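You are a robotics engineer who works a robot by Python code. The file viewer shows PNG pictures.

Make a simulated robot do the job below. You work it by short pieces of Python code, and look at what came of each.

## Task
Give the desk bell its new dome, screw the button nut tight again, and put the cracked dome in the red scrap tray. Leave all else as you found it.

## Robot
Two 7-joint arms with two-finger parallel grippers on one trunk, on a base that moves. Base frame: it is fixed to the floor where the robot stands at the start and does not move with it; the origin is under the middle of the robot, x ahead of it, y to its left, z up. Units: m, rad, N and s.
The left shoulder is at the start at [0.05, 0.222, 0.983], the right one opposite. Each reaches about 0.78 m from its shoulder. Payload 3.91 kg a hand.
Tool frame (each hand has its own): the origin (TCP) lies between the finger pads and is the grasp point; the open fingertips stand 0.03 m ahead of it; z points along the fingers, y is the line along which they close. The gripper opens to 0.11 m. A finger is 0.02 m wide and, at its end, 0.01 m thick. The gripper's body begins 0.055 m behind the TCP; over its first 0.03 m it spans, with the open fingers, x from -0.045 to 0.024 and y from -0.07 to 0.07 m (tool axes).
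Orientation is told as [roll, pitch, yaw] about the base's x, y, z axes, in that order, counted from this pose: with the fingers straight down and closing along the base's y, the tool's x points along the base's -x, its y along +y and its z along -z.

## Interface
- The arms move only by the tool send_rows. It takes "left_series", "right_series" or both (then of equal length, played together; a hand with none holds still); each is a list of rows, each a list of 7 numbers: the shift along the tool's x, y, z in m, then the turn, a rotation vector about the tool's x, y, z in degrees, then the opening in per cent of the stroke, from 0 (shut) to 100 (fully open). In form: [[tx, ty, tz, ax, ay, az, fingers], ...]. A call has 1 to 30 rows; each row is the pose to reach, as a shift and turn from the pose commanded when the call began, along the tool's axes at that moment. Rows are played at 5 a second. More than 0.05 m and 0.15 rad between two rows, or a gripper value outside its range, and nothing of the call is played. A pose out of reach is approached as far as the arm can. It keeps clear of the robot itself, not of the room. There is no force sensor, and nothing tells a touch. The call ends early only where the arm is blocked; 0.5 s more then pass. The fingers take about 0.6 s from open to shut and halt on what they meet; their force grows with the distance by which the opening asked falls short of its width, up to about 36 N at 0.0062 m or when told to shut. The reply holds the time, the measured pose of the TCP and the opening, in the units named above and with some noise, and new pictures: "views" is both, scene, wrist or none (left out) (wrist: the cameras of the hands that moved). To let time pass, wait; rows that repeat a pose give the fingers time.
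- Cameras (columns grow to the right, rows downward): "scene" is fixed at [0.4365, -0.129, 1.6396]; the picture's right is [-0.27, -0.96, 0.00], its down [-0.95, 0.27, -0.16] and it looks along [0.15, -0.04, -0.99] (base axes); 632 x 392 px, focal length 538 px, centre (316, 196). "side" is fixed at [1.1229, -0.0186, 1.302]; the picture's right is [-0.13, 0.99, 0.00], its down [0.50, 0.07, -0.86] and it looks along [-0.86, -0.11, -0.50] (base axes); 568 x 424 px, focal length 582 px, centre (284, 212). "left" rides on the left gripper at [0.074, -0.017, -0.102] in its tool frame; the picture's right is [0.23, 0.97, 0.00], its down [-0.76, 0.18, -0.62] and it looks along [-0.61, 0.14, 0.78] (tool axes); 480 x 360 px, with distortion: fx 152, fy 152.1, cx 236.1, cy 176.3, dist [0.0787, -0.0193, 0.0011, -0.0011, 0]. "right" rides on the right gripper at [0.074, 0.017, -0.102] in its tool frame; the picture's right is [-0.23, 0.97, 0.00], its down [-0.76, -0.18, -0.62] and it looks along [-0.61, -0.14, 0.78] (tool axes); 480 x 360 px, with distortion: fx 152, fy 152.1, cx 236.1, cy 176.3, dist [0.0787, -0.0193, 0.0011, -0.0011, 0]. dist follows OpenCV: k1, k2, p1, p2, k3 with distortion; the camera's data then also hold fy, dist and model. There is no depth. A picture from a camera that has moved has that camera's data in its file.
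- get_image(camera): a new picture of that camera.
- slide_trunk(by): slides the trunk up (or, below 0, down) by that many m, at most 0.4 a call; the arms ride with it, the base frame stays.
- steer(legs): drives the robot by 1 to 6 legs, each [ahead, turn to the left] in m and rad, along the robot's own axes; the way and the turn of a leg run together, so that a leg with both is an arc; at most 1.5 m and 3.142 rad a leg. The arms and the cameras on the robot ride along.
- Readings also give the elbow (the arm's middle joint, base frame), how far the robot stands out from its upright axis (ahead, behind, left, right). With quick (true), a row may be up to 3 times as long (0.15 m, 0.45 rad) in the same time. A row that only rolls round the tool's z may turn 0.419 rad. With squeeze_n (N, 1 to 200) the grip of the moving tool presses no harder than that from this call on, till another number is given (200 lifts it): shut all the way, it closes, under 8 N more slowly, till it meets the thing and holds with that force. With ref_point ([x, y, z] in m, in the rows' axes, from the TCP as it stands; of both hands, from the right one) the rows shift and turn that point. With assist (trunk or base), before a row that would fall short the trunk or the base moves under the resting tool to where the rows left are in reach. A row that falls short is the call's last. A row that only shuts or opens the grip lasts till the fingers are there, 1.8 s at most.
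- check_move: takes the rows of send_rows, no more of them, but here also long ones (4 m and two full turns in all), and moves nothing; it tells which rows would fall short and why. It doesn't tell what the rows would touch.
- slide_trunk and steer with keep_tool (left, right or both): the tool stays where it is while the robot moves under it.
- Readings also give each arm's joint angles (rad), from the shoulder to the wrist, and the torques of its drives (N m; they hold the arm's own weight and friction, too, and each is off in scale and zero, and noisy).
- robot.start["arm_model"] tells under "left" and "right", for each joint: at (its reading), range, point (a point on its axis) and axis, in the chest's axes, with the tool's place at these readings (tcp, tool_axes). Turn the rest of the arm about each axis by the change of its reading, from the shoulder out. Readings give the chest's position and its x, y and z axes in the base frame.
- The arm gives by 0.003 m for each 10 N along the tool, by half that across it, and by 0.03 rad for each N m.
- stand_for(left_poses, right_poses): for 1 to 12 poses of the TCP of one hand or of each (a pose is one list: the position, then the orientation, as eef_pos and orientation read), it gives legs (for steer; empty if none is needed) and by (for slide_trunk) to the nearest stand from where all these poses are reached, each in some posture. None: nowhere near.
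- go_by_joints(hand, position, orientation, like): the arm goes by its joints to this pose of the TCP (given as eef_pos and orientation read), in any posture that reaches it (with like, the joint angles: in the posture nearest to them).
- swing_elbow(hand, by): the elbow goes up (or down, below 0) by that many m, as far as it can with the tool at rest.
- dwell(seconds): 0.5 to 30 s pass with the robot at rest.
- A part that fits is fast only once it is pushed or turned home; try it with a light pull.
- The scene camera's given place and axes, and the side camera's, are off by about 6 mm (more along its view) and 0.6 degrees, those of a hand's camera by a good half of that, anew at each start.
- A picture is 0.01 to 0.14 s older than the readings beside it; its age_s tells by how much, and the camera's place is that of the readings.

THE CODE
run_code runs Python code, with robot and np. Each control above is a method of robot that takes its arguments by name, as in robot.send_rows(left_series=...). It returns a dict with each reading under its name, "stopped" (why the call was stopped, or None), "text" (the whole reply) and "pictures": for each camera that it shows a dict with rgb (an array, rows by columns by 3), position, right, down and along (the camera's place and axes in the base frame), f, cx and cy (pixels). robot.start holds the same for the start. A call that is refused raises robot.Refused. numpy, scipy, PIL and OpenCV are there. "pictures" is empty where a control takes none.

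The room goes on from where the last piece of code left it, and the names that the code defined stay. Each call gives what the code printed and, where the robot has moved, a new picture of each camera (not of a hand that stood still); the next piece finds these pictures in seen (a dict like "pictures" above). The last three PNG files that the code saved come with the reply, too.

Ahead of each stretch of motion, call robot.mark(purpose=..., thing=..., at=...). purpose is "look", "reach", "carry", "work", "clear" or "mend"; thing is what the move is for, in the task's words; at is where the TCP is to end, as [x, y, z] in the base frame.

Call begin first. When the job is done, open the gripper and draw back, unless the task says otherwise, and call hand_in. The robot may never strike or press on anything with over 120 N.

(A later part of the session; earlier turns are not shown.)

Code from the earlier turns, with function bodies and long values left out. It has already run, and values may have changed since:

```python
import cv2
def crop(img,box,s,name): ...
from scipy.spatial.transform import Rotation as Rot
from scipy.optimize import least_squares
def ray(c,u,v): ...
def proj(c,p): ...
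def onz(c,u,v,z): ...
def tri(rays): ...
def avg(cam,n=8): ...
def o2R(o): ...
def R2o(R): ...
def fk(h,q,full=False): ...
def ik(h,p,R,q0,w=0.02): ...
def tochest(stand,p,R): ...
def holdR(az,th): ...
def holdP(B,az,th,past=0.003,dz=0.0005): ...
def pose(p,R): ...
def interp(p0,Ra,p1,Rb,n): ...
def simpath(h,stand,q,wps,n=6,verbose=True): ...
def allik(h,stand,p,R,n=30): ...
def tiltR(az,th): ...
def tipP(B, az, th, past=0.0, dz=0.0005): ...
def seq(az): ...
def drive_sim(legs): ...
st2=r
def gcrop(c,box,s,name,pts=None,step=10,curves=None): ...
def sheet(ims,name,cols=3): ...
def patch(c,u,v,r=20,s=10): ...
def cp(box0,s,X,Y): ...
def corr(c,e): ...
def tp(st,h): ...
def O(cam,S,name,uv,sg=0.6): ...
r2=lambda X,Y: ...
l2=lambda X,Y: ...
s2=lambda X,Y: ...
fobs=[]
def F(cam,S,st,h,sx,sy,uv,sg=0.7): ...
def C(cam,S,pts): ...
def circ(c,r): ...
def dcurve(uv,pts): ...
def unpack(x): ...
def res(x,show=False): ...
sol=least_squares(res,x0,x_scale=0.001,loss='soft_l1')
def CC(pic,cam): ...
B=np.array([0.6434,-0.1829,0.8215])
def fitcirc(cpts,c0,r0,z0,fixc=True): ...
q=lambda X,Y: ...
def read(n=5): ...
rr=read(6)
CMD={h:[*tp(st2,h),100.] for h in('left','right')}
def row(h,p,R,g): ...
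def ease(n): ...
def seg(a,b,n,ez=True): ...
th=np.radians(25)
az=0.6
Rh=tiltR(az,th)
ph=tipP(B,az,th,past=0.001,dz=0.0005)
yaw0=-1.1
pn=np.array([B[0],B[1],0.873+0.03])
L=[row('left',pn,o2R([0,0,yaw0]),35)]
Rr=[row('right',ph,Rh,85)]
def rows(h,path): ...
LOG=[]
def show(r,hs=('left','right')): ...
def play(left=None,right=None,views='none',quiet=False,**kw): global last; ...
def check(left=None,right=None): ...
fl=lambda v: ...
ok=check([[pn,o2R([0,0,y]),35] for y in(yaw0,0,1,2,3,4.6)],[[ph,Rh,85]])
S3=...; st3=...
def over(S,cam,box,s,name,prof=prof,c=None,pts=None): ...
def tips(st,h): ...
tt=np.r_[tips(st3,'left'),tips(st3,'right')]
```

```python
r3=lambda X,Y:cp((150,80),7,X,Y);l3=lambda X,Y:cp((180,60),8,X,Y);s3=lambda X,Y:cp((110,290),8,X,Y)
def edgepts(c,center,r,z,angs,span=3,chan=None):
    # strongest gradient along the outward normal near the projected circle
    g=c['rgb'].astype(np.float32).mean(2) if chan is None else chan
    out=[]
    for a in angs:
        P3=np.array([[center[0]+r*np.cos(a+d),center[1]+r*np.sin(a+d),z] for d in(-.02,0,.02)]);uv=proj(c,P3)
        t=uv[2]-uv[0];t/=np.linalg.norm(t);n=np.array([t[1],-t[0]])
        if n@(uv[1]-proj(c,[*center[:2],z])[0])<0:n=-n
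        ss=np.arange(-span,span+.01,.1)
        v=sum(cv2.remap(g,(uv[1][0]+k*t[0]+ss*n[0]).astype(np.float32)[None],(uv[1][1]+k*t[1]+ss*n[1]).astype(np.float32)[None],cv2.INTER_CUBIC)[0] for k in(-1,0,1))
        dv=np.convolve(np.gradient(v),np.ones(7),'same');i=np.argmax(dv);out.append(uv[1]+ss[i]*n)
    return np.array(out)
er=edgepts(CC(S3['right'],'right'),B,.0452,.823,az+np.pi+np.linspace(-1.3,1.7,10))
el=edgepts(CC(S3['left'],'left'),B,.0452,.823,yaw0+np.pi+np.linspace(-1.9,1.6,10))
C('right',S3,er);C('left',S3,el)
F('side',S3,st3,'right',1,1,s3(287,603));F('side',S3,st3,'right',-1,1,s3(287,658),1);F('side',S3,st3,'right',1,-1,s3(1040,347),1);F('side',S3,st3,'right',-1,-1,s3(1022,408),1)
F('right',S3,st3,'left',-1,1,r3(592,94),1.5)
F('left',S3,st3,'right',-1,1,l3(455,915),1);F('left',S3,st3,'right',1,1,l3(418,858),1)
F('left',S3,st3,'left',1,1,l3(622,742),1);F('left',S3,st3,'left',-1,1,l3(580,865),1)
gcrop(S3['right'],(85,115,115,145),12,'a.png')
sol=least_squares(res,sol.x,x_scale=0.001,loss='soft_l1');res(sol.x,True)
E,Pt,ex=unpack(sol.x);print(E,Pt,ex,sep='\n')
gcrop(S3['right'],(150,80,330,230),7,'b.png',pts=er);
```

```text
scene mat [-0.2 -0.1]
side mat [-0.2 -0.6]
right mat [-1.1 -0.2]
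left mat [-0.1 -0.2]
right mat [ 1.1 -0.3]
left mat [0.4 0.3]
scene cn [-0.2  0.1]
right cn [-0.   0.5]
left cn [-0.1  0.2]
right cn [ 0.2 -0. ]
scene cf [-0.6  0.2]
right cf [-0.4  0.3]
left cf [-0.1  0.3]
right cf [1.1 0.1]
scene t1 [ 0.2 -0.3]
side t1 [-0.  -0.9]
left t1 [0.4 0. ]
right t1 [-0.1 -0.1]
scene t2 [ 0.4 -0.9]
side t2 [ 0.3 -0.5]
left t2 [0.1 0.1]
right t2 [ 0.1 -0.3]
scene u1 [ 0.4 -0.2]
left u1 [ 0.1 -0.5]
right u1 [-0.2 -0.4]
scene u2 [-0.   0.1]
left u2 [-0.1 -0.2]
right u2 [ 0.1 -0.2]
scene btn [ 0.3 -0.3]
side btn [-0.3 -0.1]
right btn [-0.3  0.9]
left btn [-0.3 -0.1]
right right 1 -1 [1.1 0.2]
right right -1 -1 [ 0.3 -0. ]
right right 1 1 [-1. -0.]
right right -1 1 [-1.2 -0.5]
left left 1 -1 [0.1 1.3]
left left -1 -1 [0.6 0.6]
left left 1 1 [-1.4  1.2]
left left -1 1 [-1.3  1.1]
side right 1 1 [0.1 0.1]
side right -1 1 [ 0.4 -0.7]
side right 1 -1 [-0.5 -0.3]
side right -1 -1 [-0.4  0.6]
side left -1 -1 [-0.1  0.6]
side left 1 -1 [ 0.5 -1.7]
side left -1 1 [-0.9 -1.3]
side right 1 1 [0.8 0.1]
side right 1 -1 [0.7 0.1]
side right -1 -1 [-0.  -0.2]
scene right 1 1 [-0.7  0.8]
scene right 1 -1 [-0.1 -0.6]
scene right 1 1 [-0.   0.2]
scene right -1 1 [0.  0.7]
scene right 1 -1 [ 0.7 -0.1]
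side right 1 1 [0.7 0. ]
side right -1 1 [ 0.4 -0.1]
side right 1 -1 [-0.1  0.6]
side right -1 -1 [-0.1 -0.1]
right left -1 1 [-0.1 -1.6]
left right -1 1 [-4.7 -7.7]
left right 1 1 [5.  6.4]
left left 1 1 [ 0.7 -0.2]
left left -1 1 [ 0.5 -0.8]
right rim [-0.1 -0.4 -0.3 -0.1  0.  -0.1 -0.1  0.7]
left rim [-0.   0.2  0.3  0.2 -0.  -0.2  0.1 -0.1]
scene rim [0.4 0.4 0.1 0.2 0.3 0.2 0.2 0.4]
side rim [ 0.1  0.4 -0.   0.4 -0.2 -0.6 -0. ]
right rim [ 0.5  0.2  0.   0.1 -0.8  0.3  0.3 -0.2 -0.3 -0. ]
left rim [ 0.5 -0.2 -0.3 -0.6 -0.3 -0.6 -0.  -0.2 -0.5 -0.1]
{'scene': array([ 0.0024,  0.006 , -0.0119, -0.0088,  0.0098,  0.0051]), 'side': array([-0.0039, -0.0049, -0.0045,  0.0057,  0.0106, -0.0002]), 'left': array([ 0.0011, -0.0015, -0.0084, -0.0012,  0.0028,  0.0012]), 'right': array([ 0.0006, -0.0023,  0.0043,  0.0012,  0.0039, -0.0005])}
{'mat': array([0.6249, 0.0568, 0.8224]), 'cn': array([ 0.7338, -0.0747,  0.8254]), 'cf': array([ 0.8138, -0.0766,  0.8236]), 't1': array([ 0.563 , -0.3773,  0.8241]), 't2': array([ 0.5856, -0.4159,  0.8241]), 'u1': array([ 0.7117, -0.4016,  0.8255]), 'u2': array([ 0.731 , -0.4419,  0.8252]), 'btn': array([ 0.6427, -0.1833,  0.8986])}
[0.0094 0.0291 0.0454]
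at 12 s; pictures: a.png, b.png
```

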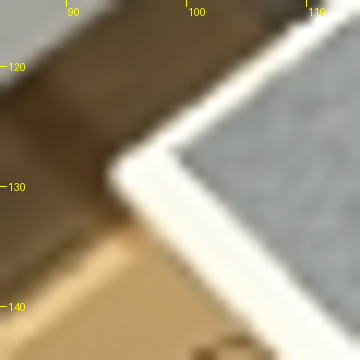

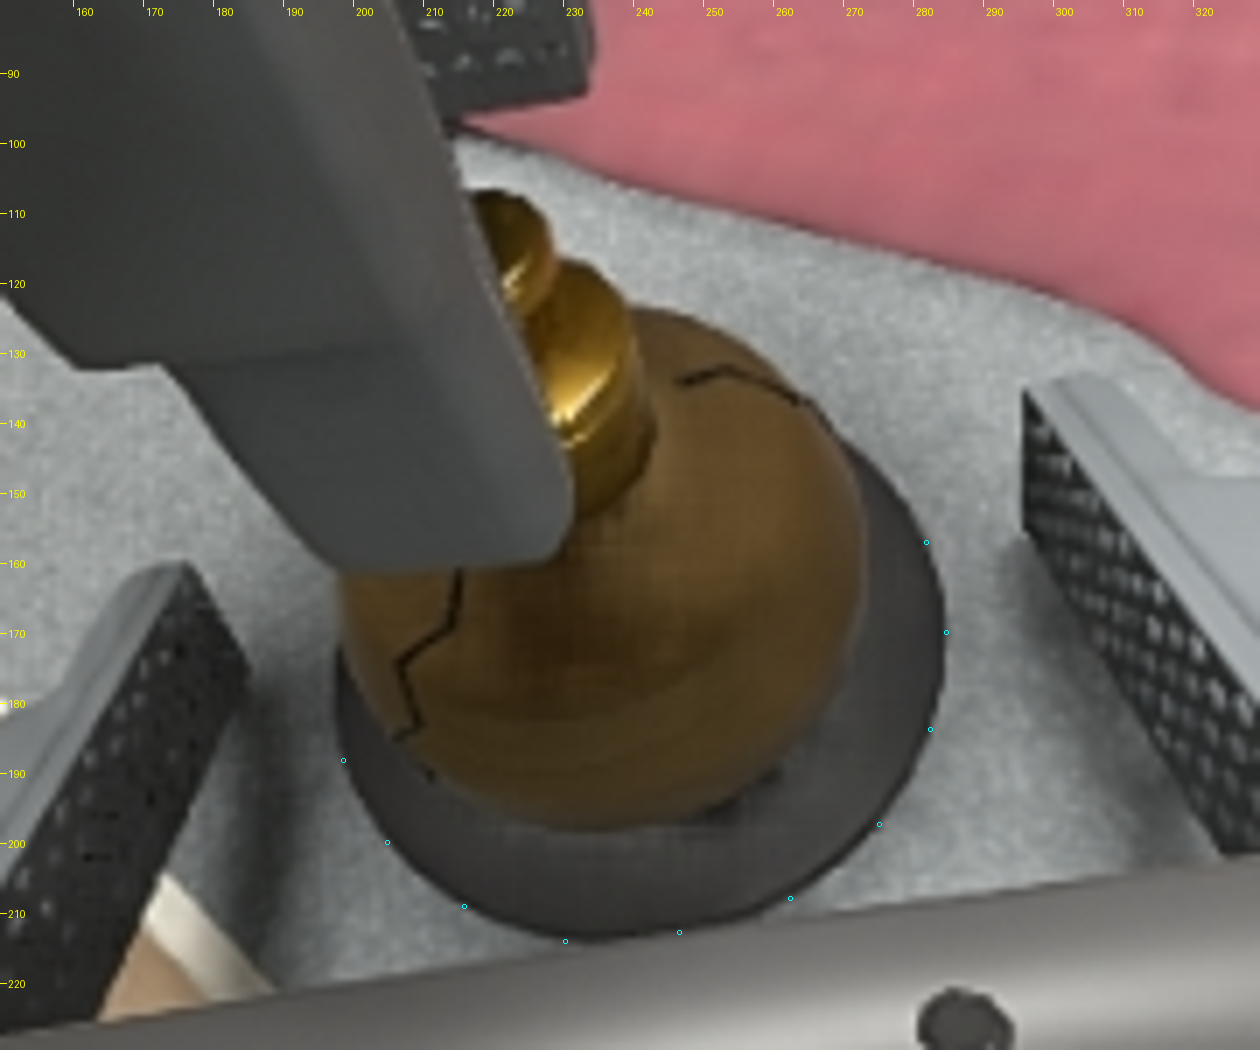

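```python
for i,f_ in enumerate(fobs):
    if f_[0]=='left' and f_[3]=='right': fobs[i]=(*f_[:4],-f_[4],*f_[5:])
O('right',S3,'mat',(98.3,126.7))
sol=least_squares(res,sol.x,x_scale=0.001,loss='soft_l1');E,Pt,ex=unpack(sol.x);print(Pt['mat'],Pt['btn'],ex)
B=np.array([*Pt['btn'][:2],0.822])
ph=tipP(B,az,th,past=0.001,dz=-0.001)
offL=np.array([-0.0008,-0.0008,0.0015])
pn=np.array([B[0],B[1],0.8725+0.03])+offL
robot.mark(purpose='reach',thing="the bell's base (right hand) and the button nut (left hand)",at=fl(ph))
Lp=seg(CMD['left'],[pn,o2R([0,0,yaw0]),34],4)
Rp=seg(CMD['right'],[ph,Rh,92],4)
r=play(Lp,Rp)
r=play(right=[[ph,Rh,0]])
S4=dict(side=avg('side',4),right=avg('right',4),left=avg('left',4));st4=r
prof=[(0.0452,0.822),(0.0452,0.826),(0.034,0.835),(0.012,0.871),(0.012,0.885),(0.007,0.898)]
tt=np.r_[tips(st4,'left'),tips(st4,'right')]
over(S4,'right',(150,80,330,230),6,'a.png',pts=tt)
over(S4,'left',(180,60,300,190),7,'b.png',pts=tt)
gcrop(S4['side'],(110,290,260,400),8,'c.png');
```

```text
[0.6251 0.0566 0.8222] [ 0.6426 -0.1834  0.8985] [0.0095 0.0291 0.0455]
t 13.1 stopped None
 left: p [ 0.6427 -0.1816  0.9022] dp mm [ 0.9  2.6 -1.8] drot [-0.001 -0.002  0.   ] w 0.0382 q [ 1.85  0.28 -1.59  1.5  -1.31  1.65 -2.82] tau [13.44, 0.6, 5.82, -1.13, -0.07, 0.0, -0.09]
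 right: p [ 0.6245 -0.1949  0.8434] dp mm [-0.   0.9  0.7] drot [-0.002 -0.001  0.002] w 0.1009 q [ 1.13  0.7  -1.35  2.25 -2.71  0.89  0.94] tau [9.39, -0.25, 8.54, 1.65, -0.31, -0.55, -0.06]
t 14.0 stopped None
 left: p [ 0.6426 -0.1818  0.9023] dp mm [ 0.8  2.4 -1.7] drot [-0.002 -0.001 -0.002] w 0.0382 q [ 1.85  0.28 -1.59  1.5  -1.3   1.65 -2.82] tau [13.7, 0.76, 5.74, -1.16, -0.12, -0.03, -0.08]
 right: p [ 0.6244 -0.1948  0.8436] dp mm [-0.1  1.   0.9] drot [-0.002 -0.001  0.002] w 0.0901 q [ 1.13  0.7  -1.35  2.25 -2.71  0.89  0.94] tau [9.12, -0.32, 8.45, 1.61, -0.37, -0.65, -0.02]
at 14 s; pictures: scene, right, left, side, a.png, b.png, c.png
```

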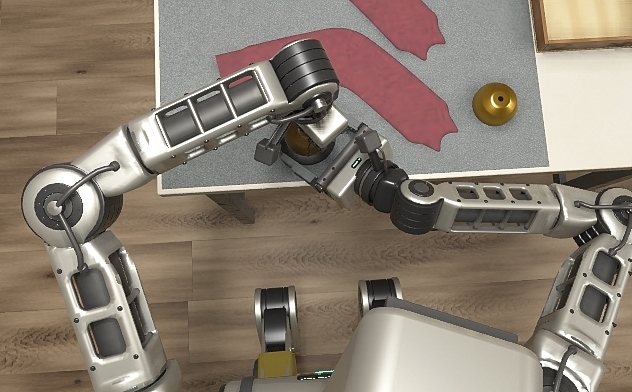

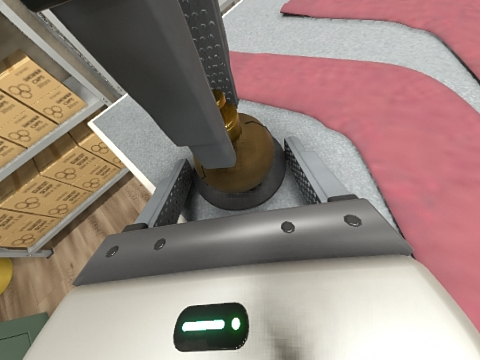

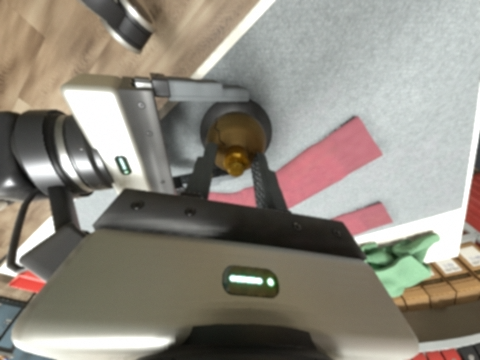

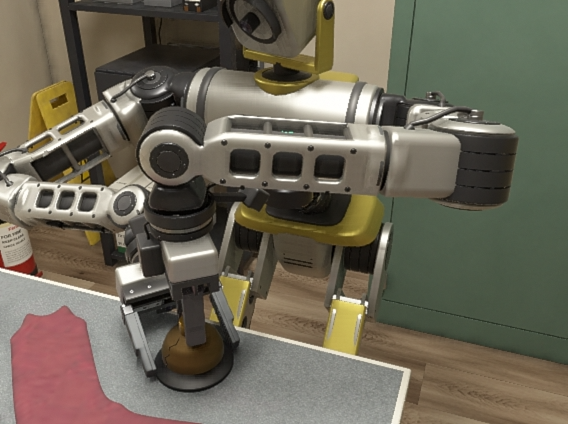

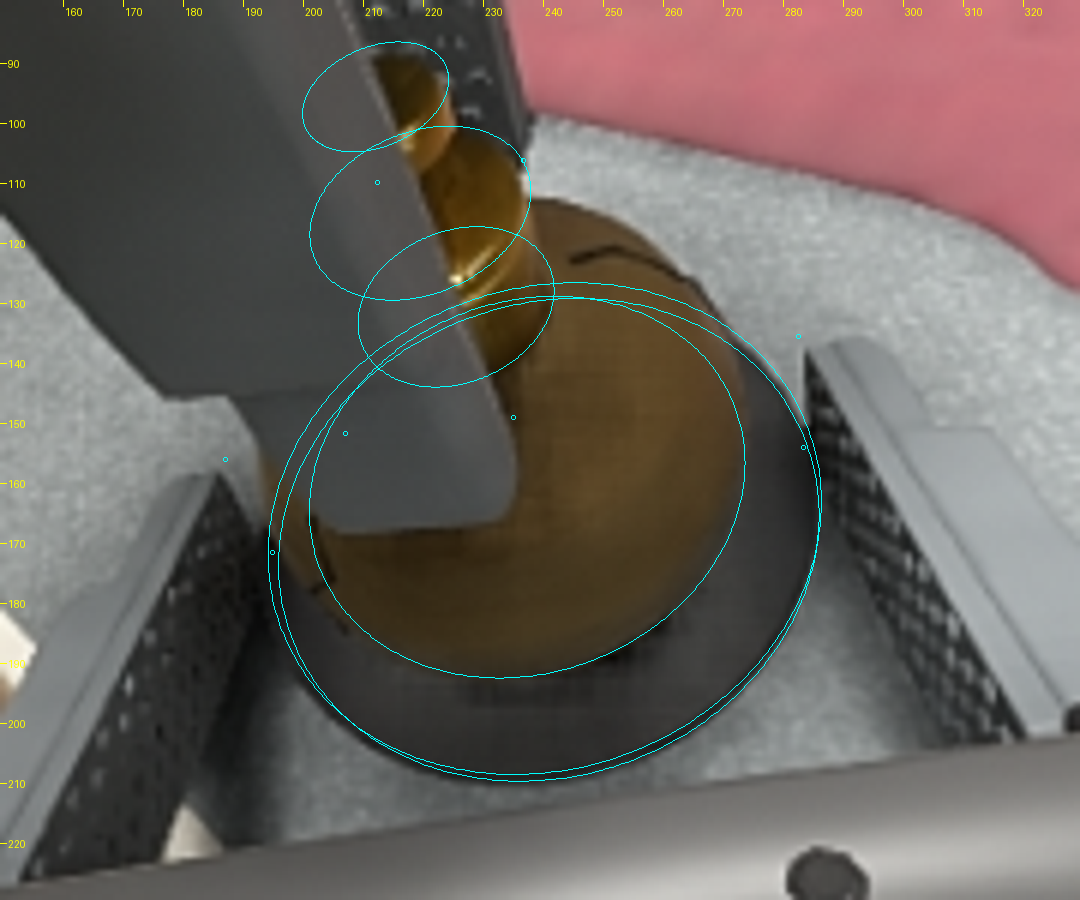

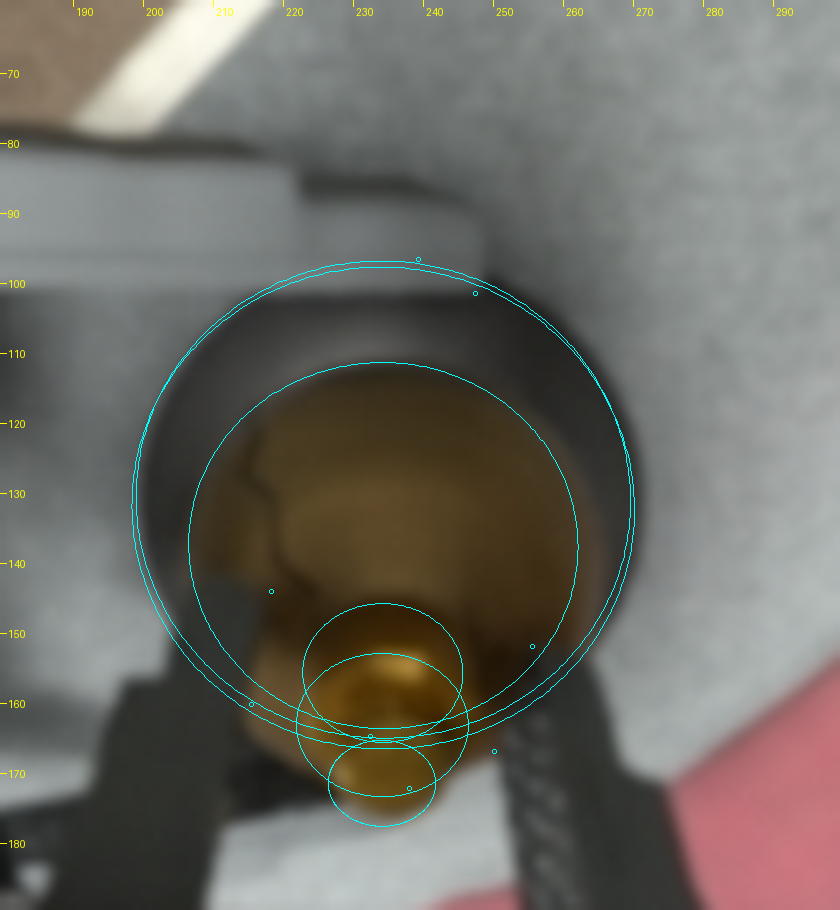

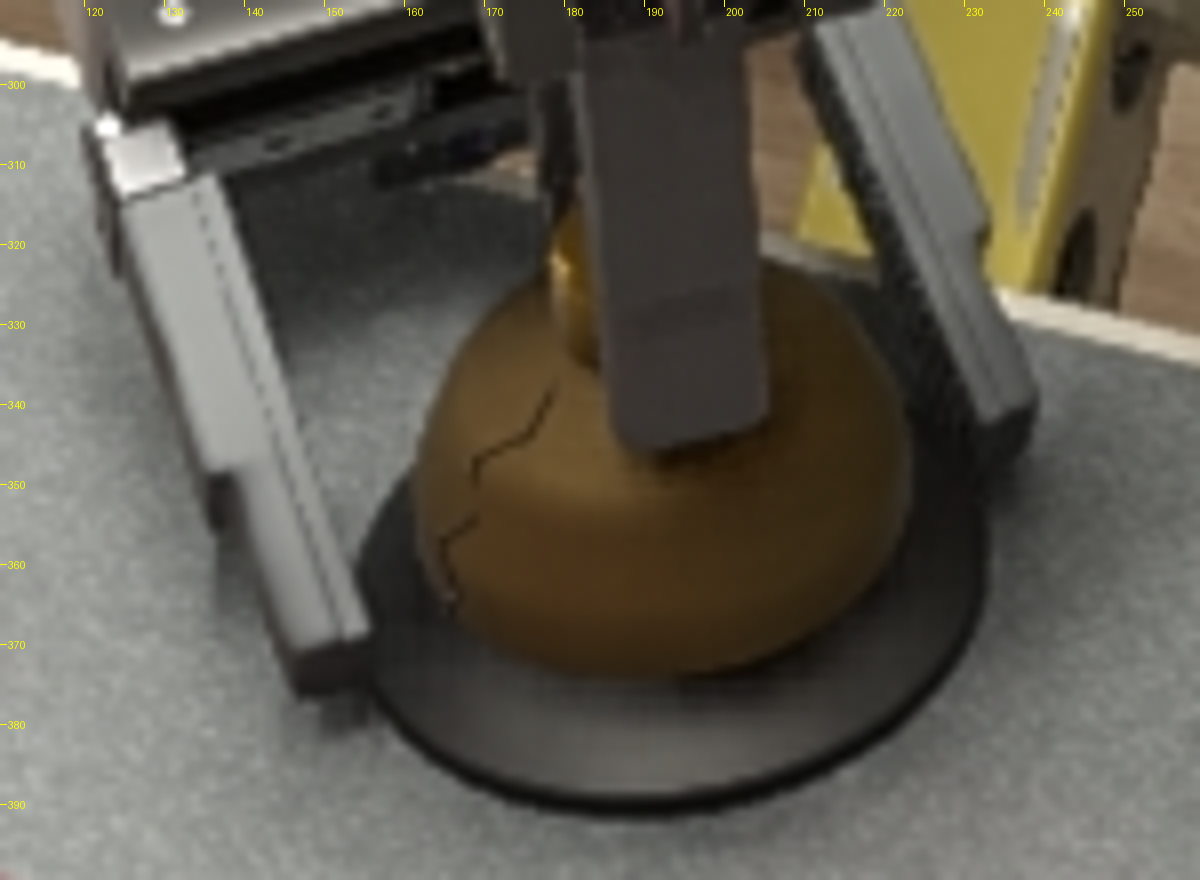

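```python
B=np.array([0.6421,-0.1827,0.822])
pn=pn+[-0.0005,-0.0009,0]
robot.mark(purpose='work',thing='unscrew the button nut',at=fl(pn))
Y=lambda y:o2R([0,0,y])
r=play([[pn,Y(yaw0),24],[pn,Y(yaw0),0]])
r=play([[pn,Y(yaw0+d),0] for d in (0.06,0.16,0.3,0.5,0.72,0.9,1.0)])
S5=dict(side=avg('side',3),right=avg('right',3));st5=r
gcrop(S5['right'],(150,60,330,230),6,'a.png')
gcrop(S5['side'],(110,290,260,400),8,'c.png');
```

```text
t 14.5 stopped None
 left: p [ 0.6433 -0.1831  0.9023] dp mm [ 2.   2.  -1.7] drot [ 0.    -0.004  0.003] w 0.0236 q [ 1.86  0.28 -1.59  1.5  -1.31  1.65 -2.82] tau [13.05, -0.25, 6.32, -0.56, 0.51, -0.29, -0.1]
 right: p [ 0.6244 -0.1948  0.8437] dp mm [-0.1  1.   1. ] drot [-0.002  0.001  0.002] w 0.0901 q [ 1.14  0.7  -1.35  2.26 -2.7   0.9   0.94] tau [9.21, -0.53, 7.92, 1.07, -0.34, -0.6, -0.08]
t 16.3 stopped None
 left: p [ 0.6431 -0.1835  0.9025] dp mm [ 1.8  1.6 -1.5] drot [ 0.003 -0.003 -0.003] w 0.0236 q [ 1.91  0.28 -1.67  1.49 -1.25  1.6  -1.84] tau [13.68, -0.68, 6.16, -0.74, 0.43, -0.45, -0.05]
 right: p [ 0.6243 -0.195   0.8438] dp mm [-0.2  0.8  1.1] drot [-0.001 -0.     0.002] w 0.0901 q [ 1.13  0.7  -1.35  2.26 -2.71  0.89  0.94] tau [8.51, -0.23, 8.26, 1.28, -0.35, -0.87, -0.07]
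at 16 s; pictures: scene, left, side, a.png, c.png
```

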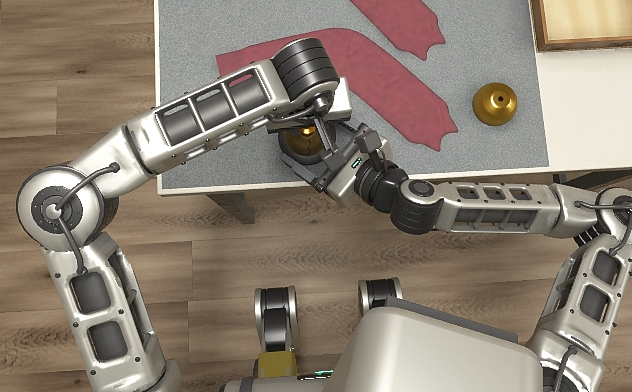

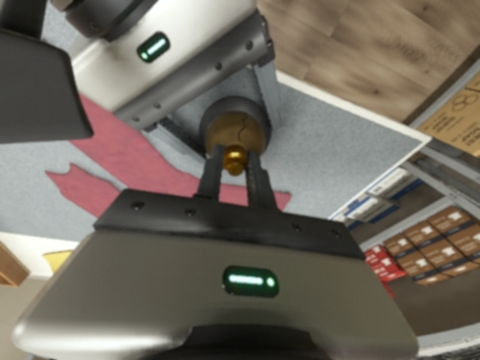

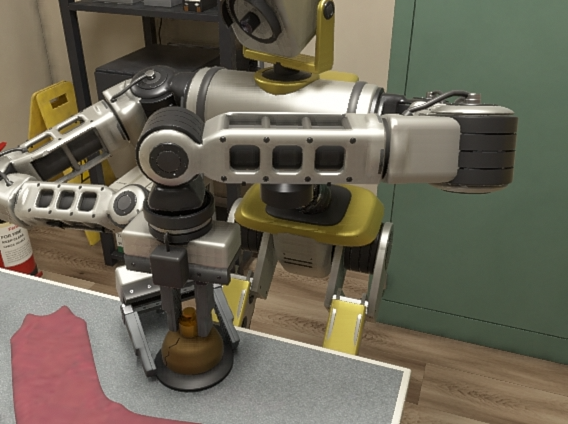

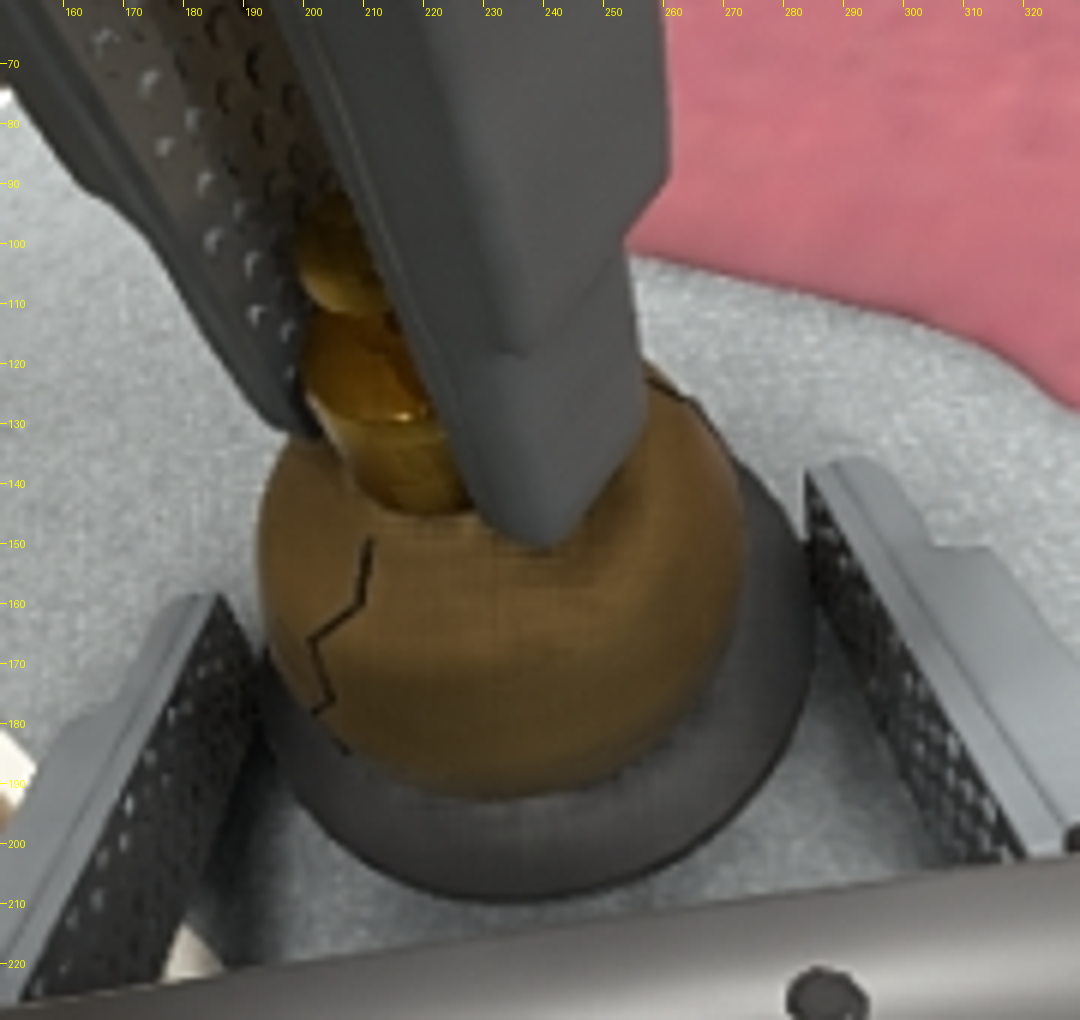

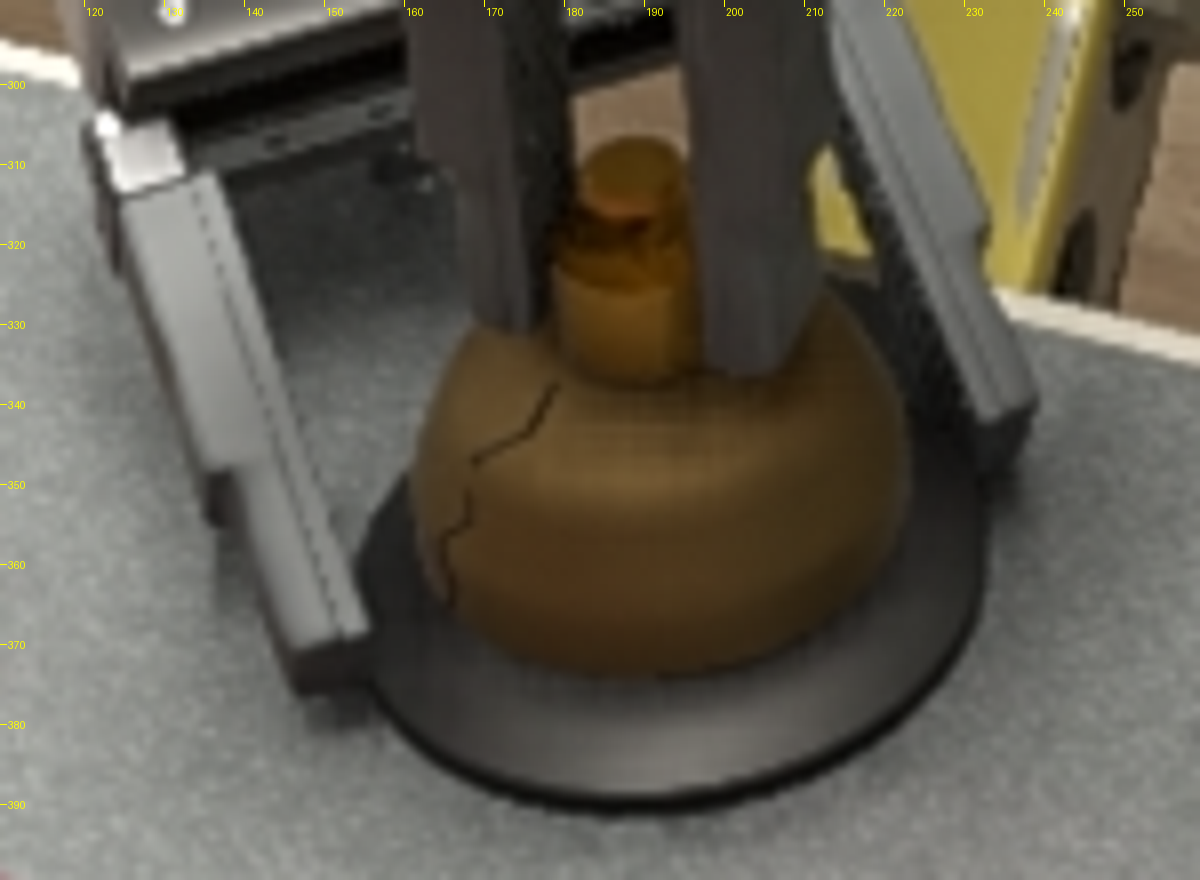

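```python
def roll(p,ya,yb,g=0,step=0.38,p1=None):
    # eased pure roll; the first and last short rows carry any small shift
    d=abs(yb-ya);s=np.sign(yb-ya)
    n=max(1,int(np.ceil((d-0.12*2-0.25*2)/step)))
    inc=np.array([0.12,0.25]+[(d-0.74)/n]*n+[0.25,0.12]);ys=ya+s*np.cumsum(inc)
    out=[[np.array(p),Y(y),g] for y in ys]
    if p1 is not None: out[-1][0]=np.array(p1)
    return out
pn=pn+[0.001,-0.0005,0.001]
path=roll(pn,-0.1,4.55)
print(len(path));check(path)
r=play(path)
S6=dict(side=avg('side',3),right=avg('right',3));st6=r
gcrop(S6['right'],(150,60,330,230),6,'a.png')
gcrop(S6['side'],(110,290,260,400),8,'c.png');
```

```text
15
every row is in reach
t 19.6 stopped None
 left: p [ 0.6441 -0.1831  0.9032] dp mm [ 1.8  2.5 -1.8] drot [ 0.001 -0.    -0.001] w 0.0236 q [ 2.35  0.08 -2.29  1.49 -0.66  1.2   2.52] tau [12.7, 1.28, 5.1, -3.88, 0.61, -1.14, -0.03]
 right: p [ 0.6243 -0.1952  0.8437] dp mm [-0.2  0.6  1. ] drot [-0.001  0.001  0.001] w 0.0901 q [ 1.13  0.7  -1.35  2.25 -2.71  0.89  0.94] tau [9.27, -1.47, 7.8, 1.91, -0.22, -0.98, -0.17]
at 20 s; pictures: scene, left, side, a.png, c.png
```

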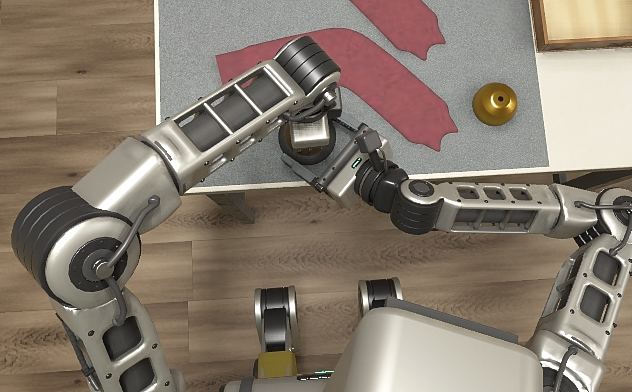

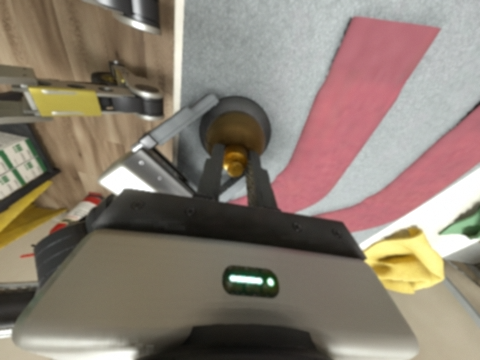

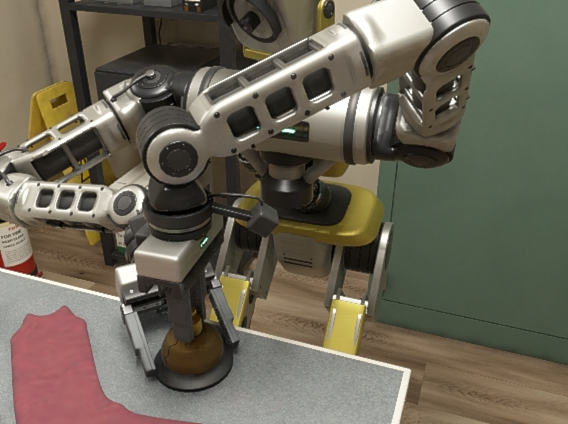

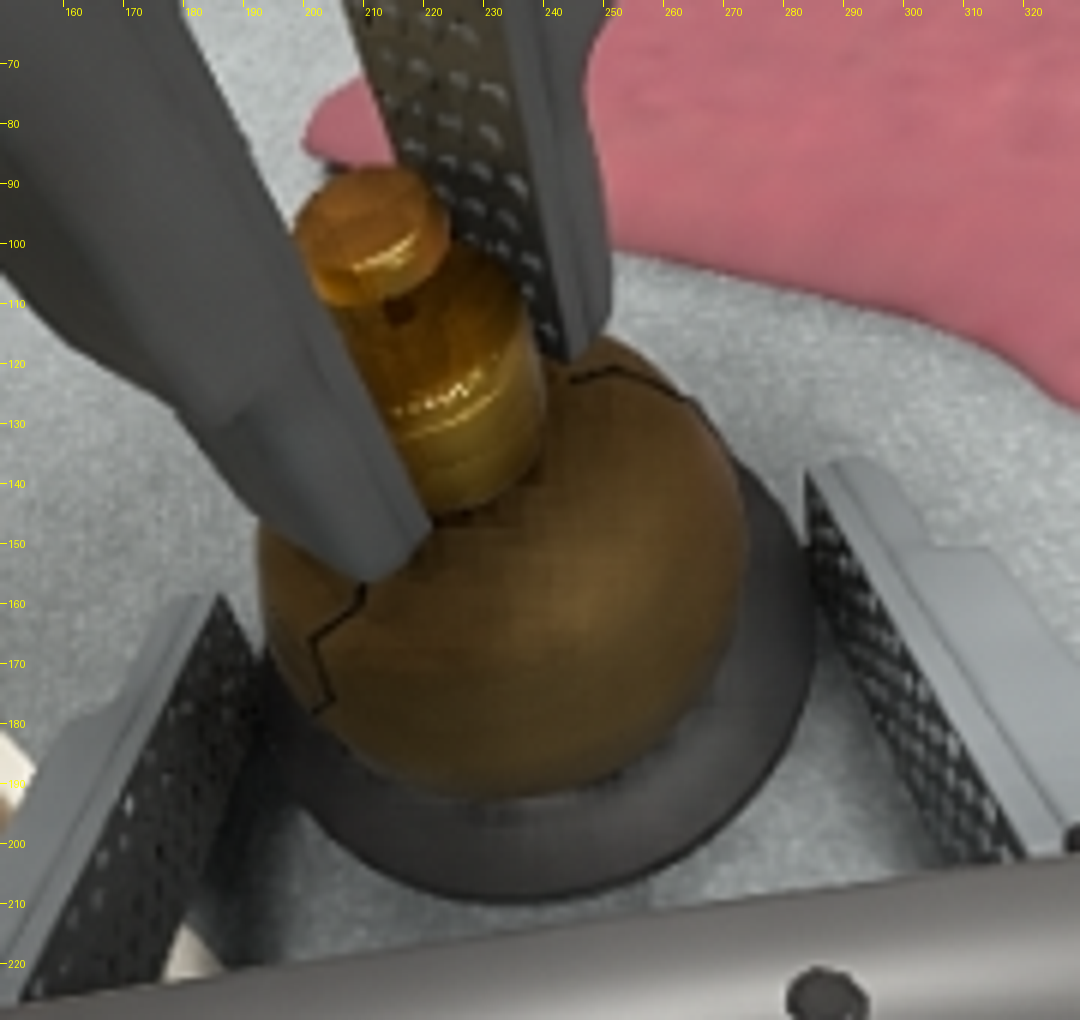

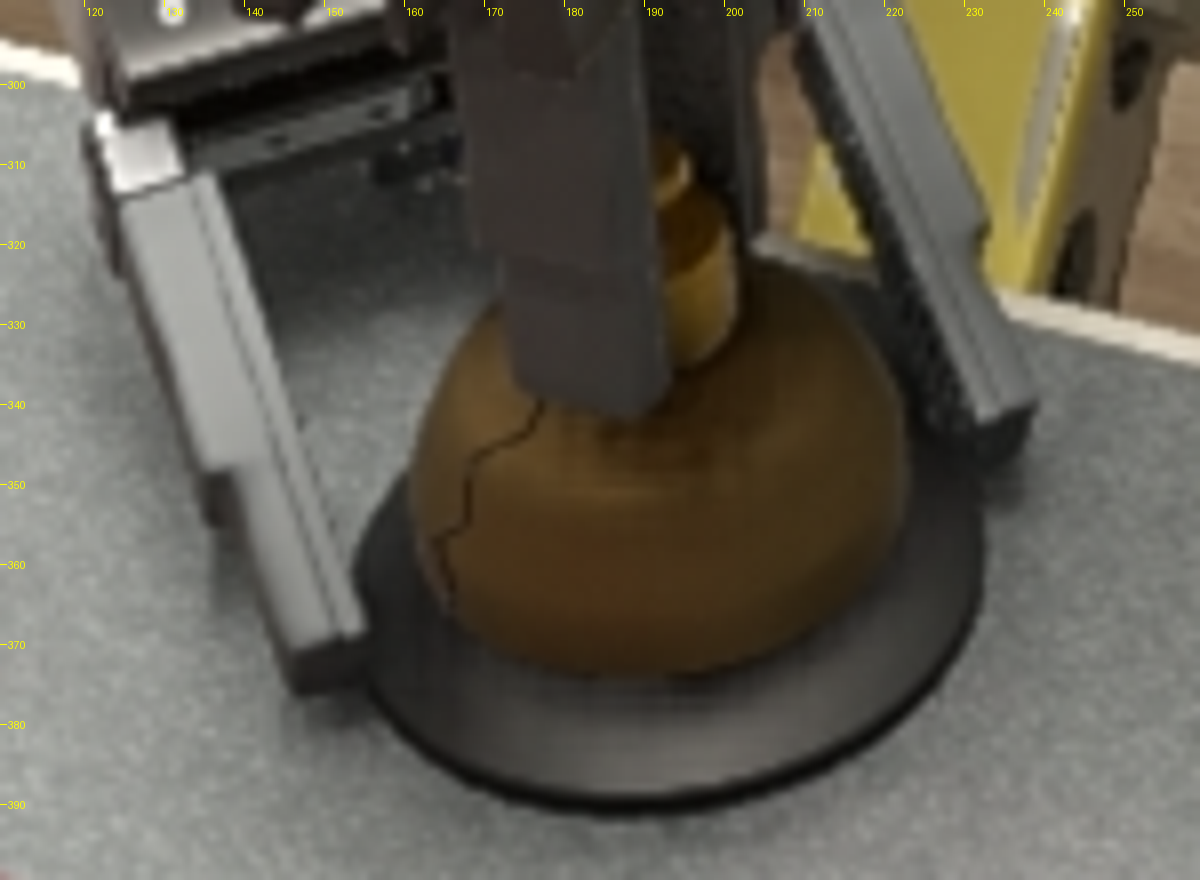

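```python
def jac(h,r):
    q=np.array(r[h+'_joint angles']);Rc=np.array(r['chest axes']).T;J=np.zeros((6,7));p0,R0_=fk(h,q)
    for i in range(7):
        dq=q.copy();dq[i]+=1e-5;p,R=fk(h,dq);J[:3,i]=Rc@(p-p0)/1e-5;J[3:,i]=Rc@Rot.from_matrix(R@R0_.T).as_rotvec()/1e-5
    return J
tauR0=(np.array(LOG[1]['right_joint torques'])+np.array(LOG[2]['right_joint torques']))/2
def forceR(r,t0=None):
    # force the right hand exerts at the base's centre
    J=jac('right',r);d=np.array(r['right_joint torques'])-(tauR0 if t0 is None else t0)
    w=1/np.array([.3,.2,.2,.15,.05,.05,.04]);p,_=tp(r,'right');l=B-p
    Jb=J[:3]+np.cross(J[3:].T,l).T
    return np.linalg.lstsq(Jb.T*w[:,None],d*w,rcond=None)[0]
def forceLxy(r):
    J=jac('left',r);d=np.array(r['left_joint torques'])[4:6]-[-0.07,0.02]
    return np.linalg.solve(J[:2,4:6].T,d)
for x in LOG[2:]: print(forceR(x).round(1),forceLxy(x).round(1))
print(LOG[-1]['chest axes'],LOG[-1]['chest position'])
```

```text
[ 0.3  0.3 -0.1] [ 0.3 -0.2]
[ 2.2  1.6 -1.6] [-2.8 -2.1]
[ 1.9  2.  -0.9] [-2.2 -2.9]
[ 1.2  3.1 -1. ] [-0.8 -7.2]
[[0.9803, -0.1976, 0.0001], [0.1976, 0.9803, -0.0003], [0.0, 0.0003, 1.0]] [0.2007, -0.1173, 0.9848]
at 20 s; pictures: none, as the robot has not moved
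```

```python
pn=pn+[0.0001,0.0007,0]
r=play([[pn+[0,0,0.0012],Y(4.55),0],[pn+[0,0,0.0025],Y(4.55),0]])
print(forceR(r).round(1),forceLxy(r).round(1))
S7=dict(right=avg('right',3));gcrop(S7['right'],(150,60,330,230),6,'a.png');
```

```text
t 20.4 stopped None
 left: p [ 0.6431 -0.1828  0.9048] dp mm [ 0.7  2.1 -2.7] drot [ 0.006 -0.003  0.005] w 0.0236 q [ 2.36  0.08 -2.3   1.49 -0.66  1.2   2.53] tau [14.11, 2.57, 5.5, -5.16, 0.45, -0.23, -0.14]
 right: p [ 0.6241 -0.1958  0.8432] dp mm [-0.4 -0.   0.5] drot [ 0.002 -0.002 -0.002] w 0.0901 q [ 1.13  0.7  -1.35  2.26 -2.71  0.89  0.94] tau [8.86, -0.57, 7.96, 1.49, -0.34, -0.87, -0.12]
[ 1.6  2.2 -0.9] [-2.1 -2.5]
at 20 s; pictures: scene, side, a.png
```

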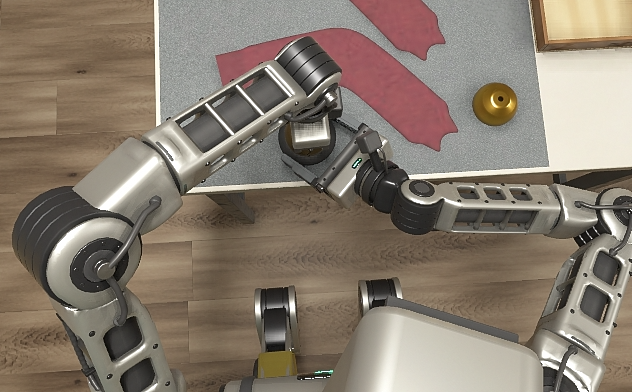

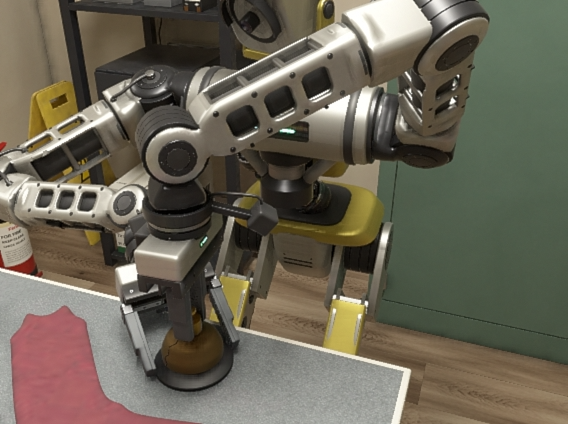

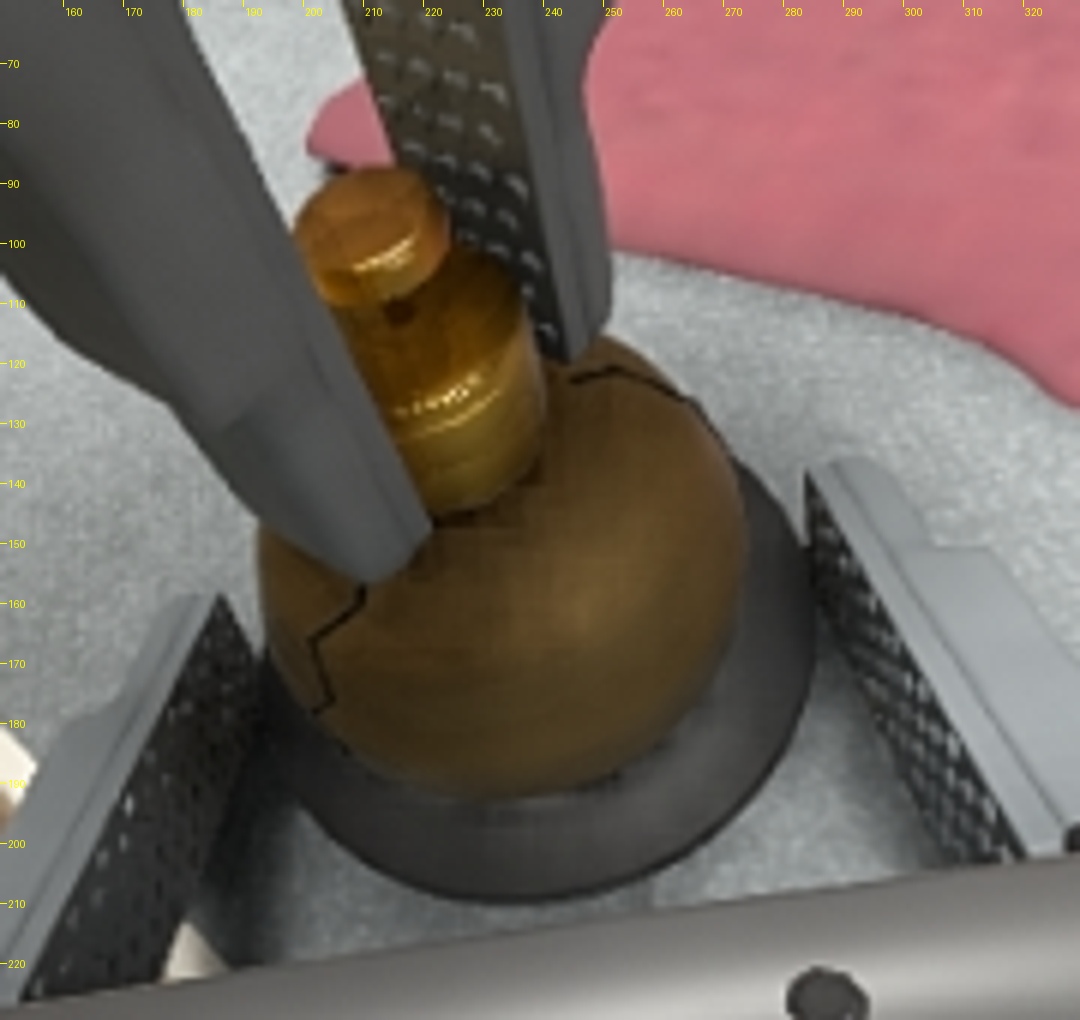

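```python
robot.mark(purpose='work',thing='unscrew the button nut',at=fl(pn))
path=[[pn+[0,0,0.0005],Y(4.55),32],[pn+[0,0,0.0005],Y(4.50),32]]+roll(pn+[0,0,0.0005],4.50,yaw0,g=32,step=0.41)
check(path)
r=play(path)
S8=dict(right=avg('right',3),left=avg('left',3));st8=r
gcrop(S8['right'],(150,60,330,230),6,'a.png');
gcrop(S8['left'],(190,110,280,200),8,'b.png');
```

```text
every row is in reach
t 24.5 stopped None
 left: p [ 0.643  -0.1849  0.9037] dp mm [ 0.6 -0.  -1.8] drot [ 0.002 -0.001 -0.   ] w 0.0349 q [ 1.85  0.27 -1.57  1.49 -1.31  1.66 -2.82] tau [14.05, 1.11, 5.48, -1.17, -0.1, 0.04, -0.05]
 right: p [ 0.6243 -0.1959  0.843 ] dp mm [-0.2 -0.1  0.3] drot [-0.002  0.001 -0.001] w 0.0901 q [ 1.14  0.7  -1.35  2.26 -2.71  0.9   0.94] tau [9.14, -0.91, 8.58, 1.26, -0.45, -0.98, -0.09]
at 24 s; pictures: scene, left, side, a.png, b.png
```

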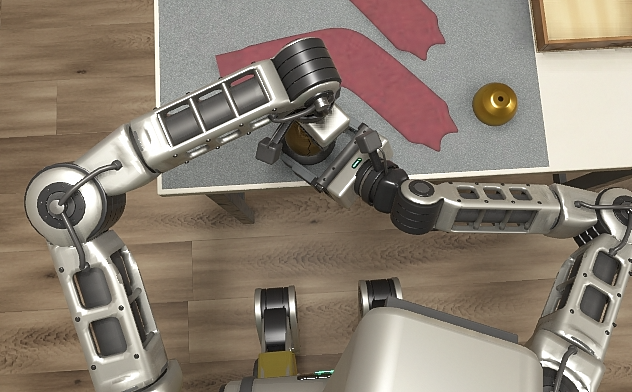

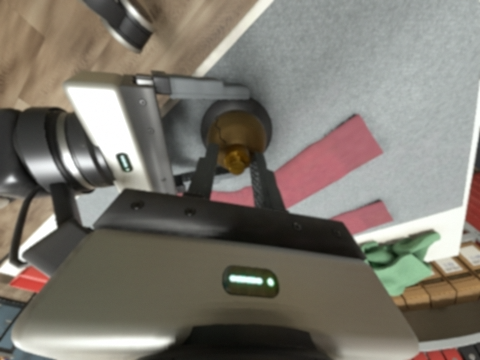

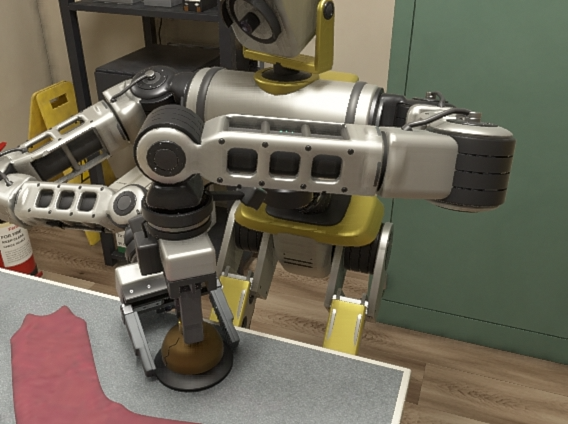

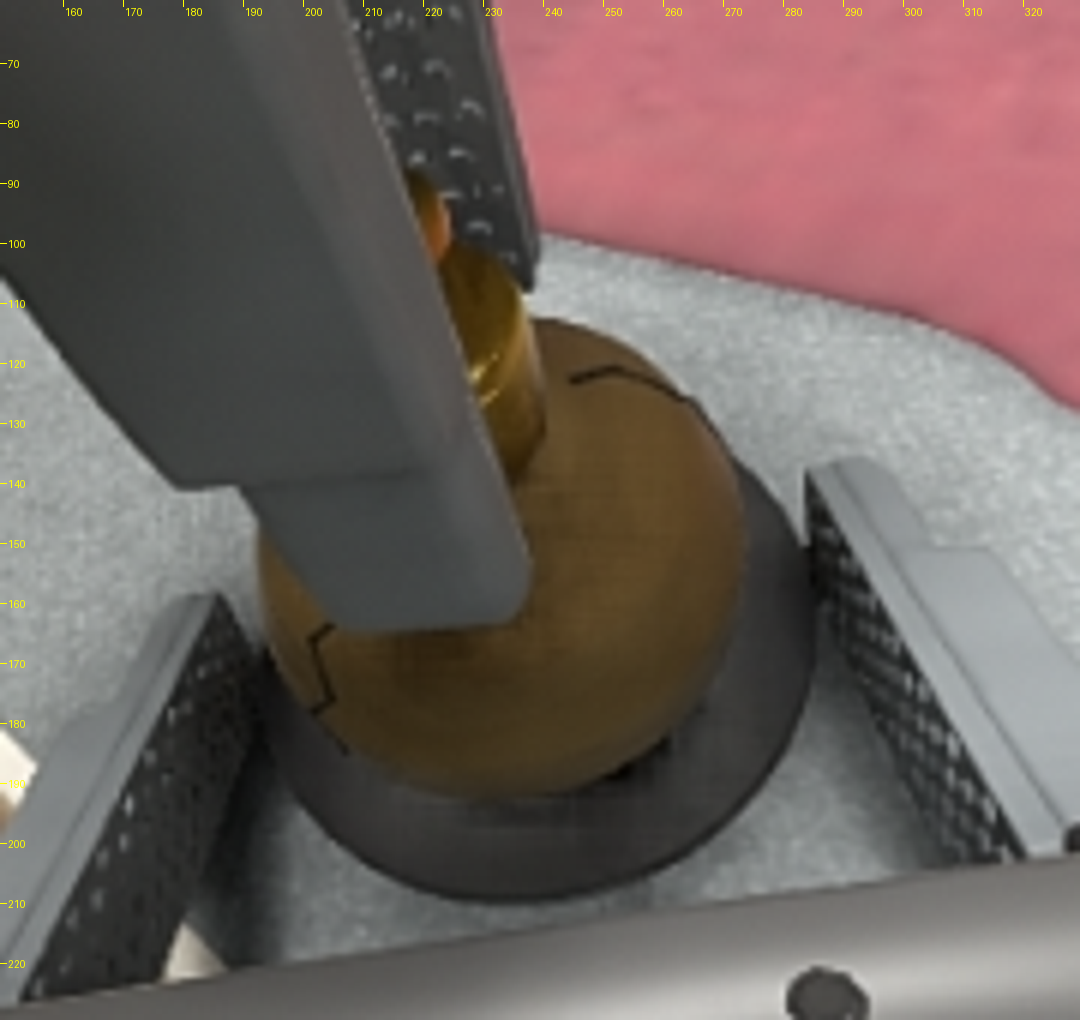

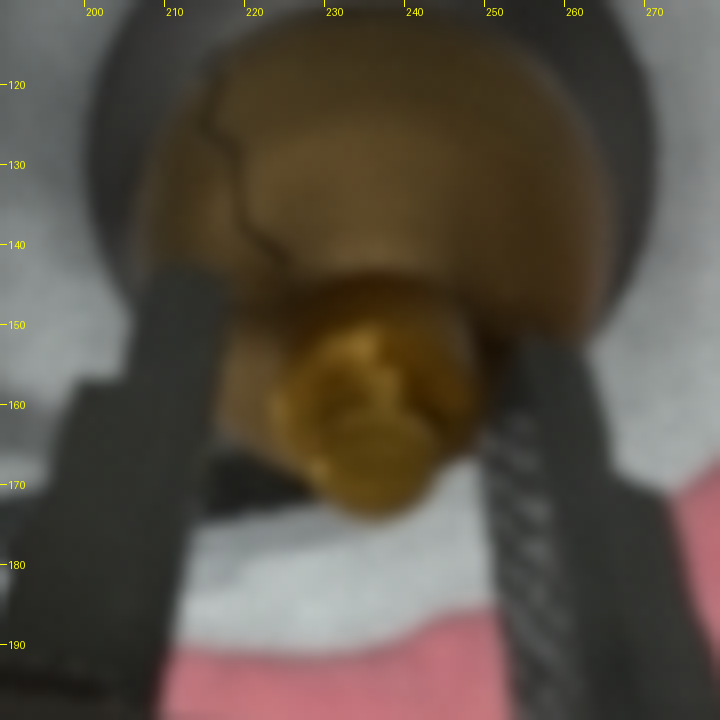

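```python
pn2=pn+[0.0001,0.0005,0.0002]
r=play([[pn2,Y(yaw0),22],[pn2,Y(yaw0),0]])
S9=dict(right=avg('right',2),left=avg('left',3));st9=r
r=play(roll(pn2+[0,0,0.0012],yaw0,4.55,step=0.41,p1=pn2+[0,0,0.0028]))
print(forceR(r).round(1),forceLxy(r).round(1))
S10=dict(right=avg('right',3),left=avg('left',3),side=avg('side',3));st10=r
gcrop(S10['right'],(150,60,330,230),6,'a.png');
gcrop(S10['side'],(110,290,260,400),8,'c.png');
```

```text
t 25.3 stopped None
 left: p [ 0.6441 -0.1838  0.9041] dp mm [ 1.6  0.6 -1.1] drot [ 0.001 -0.006  0.   ] w 0.0236 q [ 1.85  0.28 -1.58  1.49 -1.32  1.66 -2.82] tau [13.45, 0.94, 5.79, 0.05, 0.42, 0.14, -0.04]
 right: p [ 0.6243 -0.1958  0.8431] dp mm [-0.2 -0.   0.4] drot [-0.002  0.    -0.001] w 0.0901 q [ 1.14  0.7  -1.35  2.26 -2.71  0.89  0.94] tau [9.2, -0.18, 8.4, 1.2, -0.32, -0.81, -0.1]
t 29.0 stopped None
 left: p [ 0.6433 -0.1836  0.9059] dp mm [ 0.8  0.8 -2.1] drot [-0.004 -0.003 -0.001] w 0.0236 q [ 2.34  0.1  -2.27  1.5  -0.69  1.2   2.54] tau [14.21, 2.92, 4.58, -4.46, -0.08, 0.07, -0.15]
 right: p [ 0.6244 -0.1957  0.843 ] dp mm [-0.1  0.1  0.3] drot [-0.002  0.001 -0.001] w 0.0901 q [ 1.13  0.7  -1.35  2.25 -2.71  0.89  0.94] tau [9.17, -0.63, 8.11, 0.86, -0.24, -0.65, -0.11]
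[ 2.8  2.2 -2. ] [-0.1  0.3]
at 29 s; pictures: scene, left, side, a.png, c.png
```

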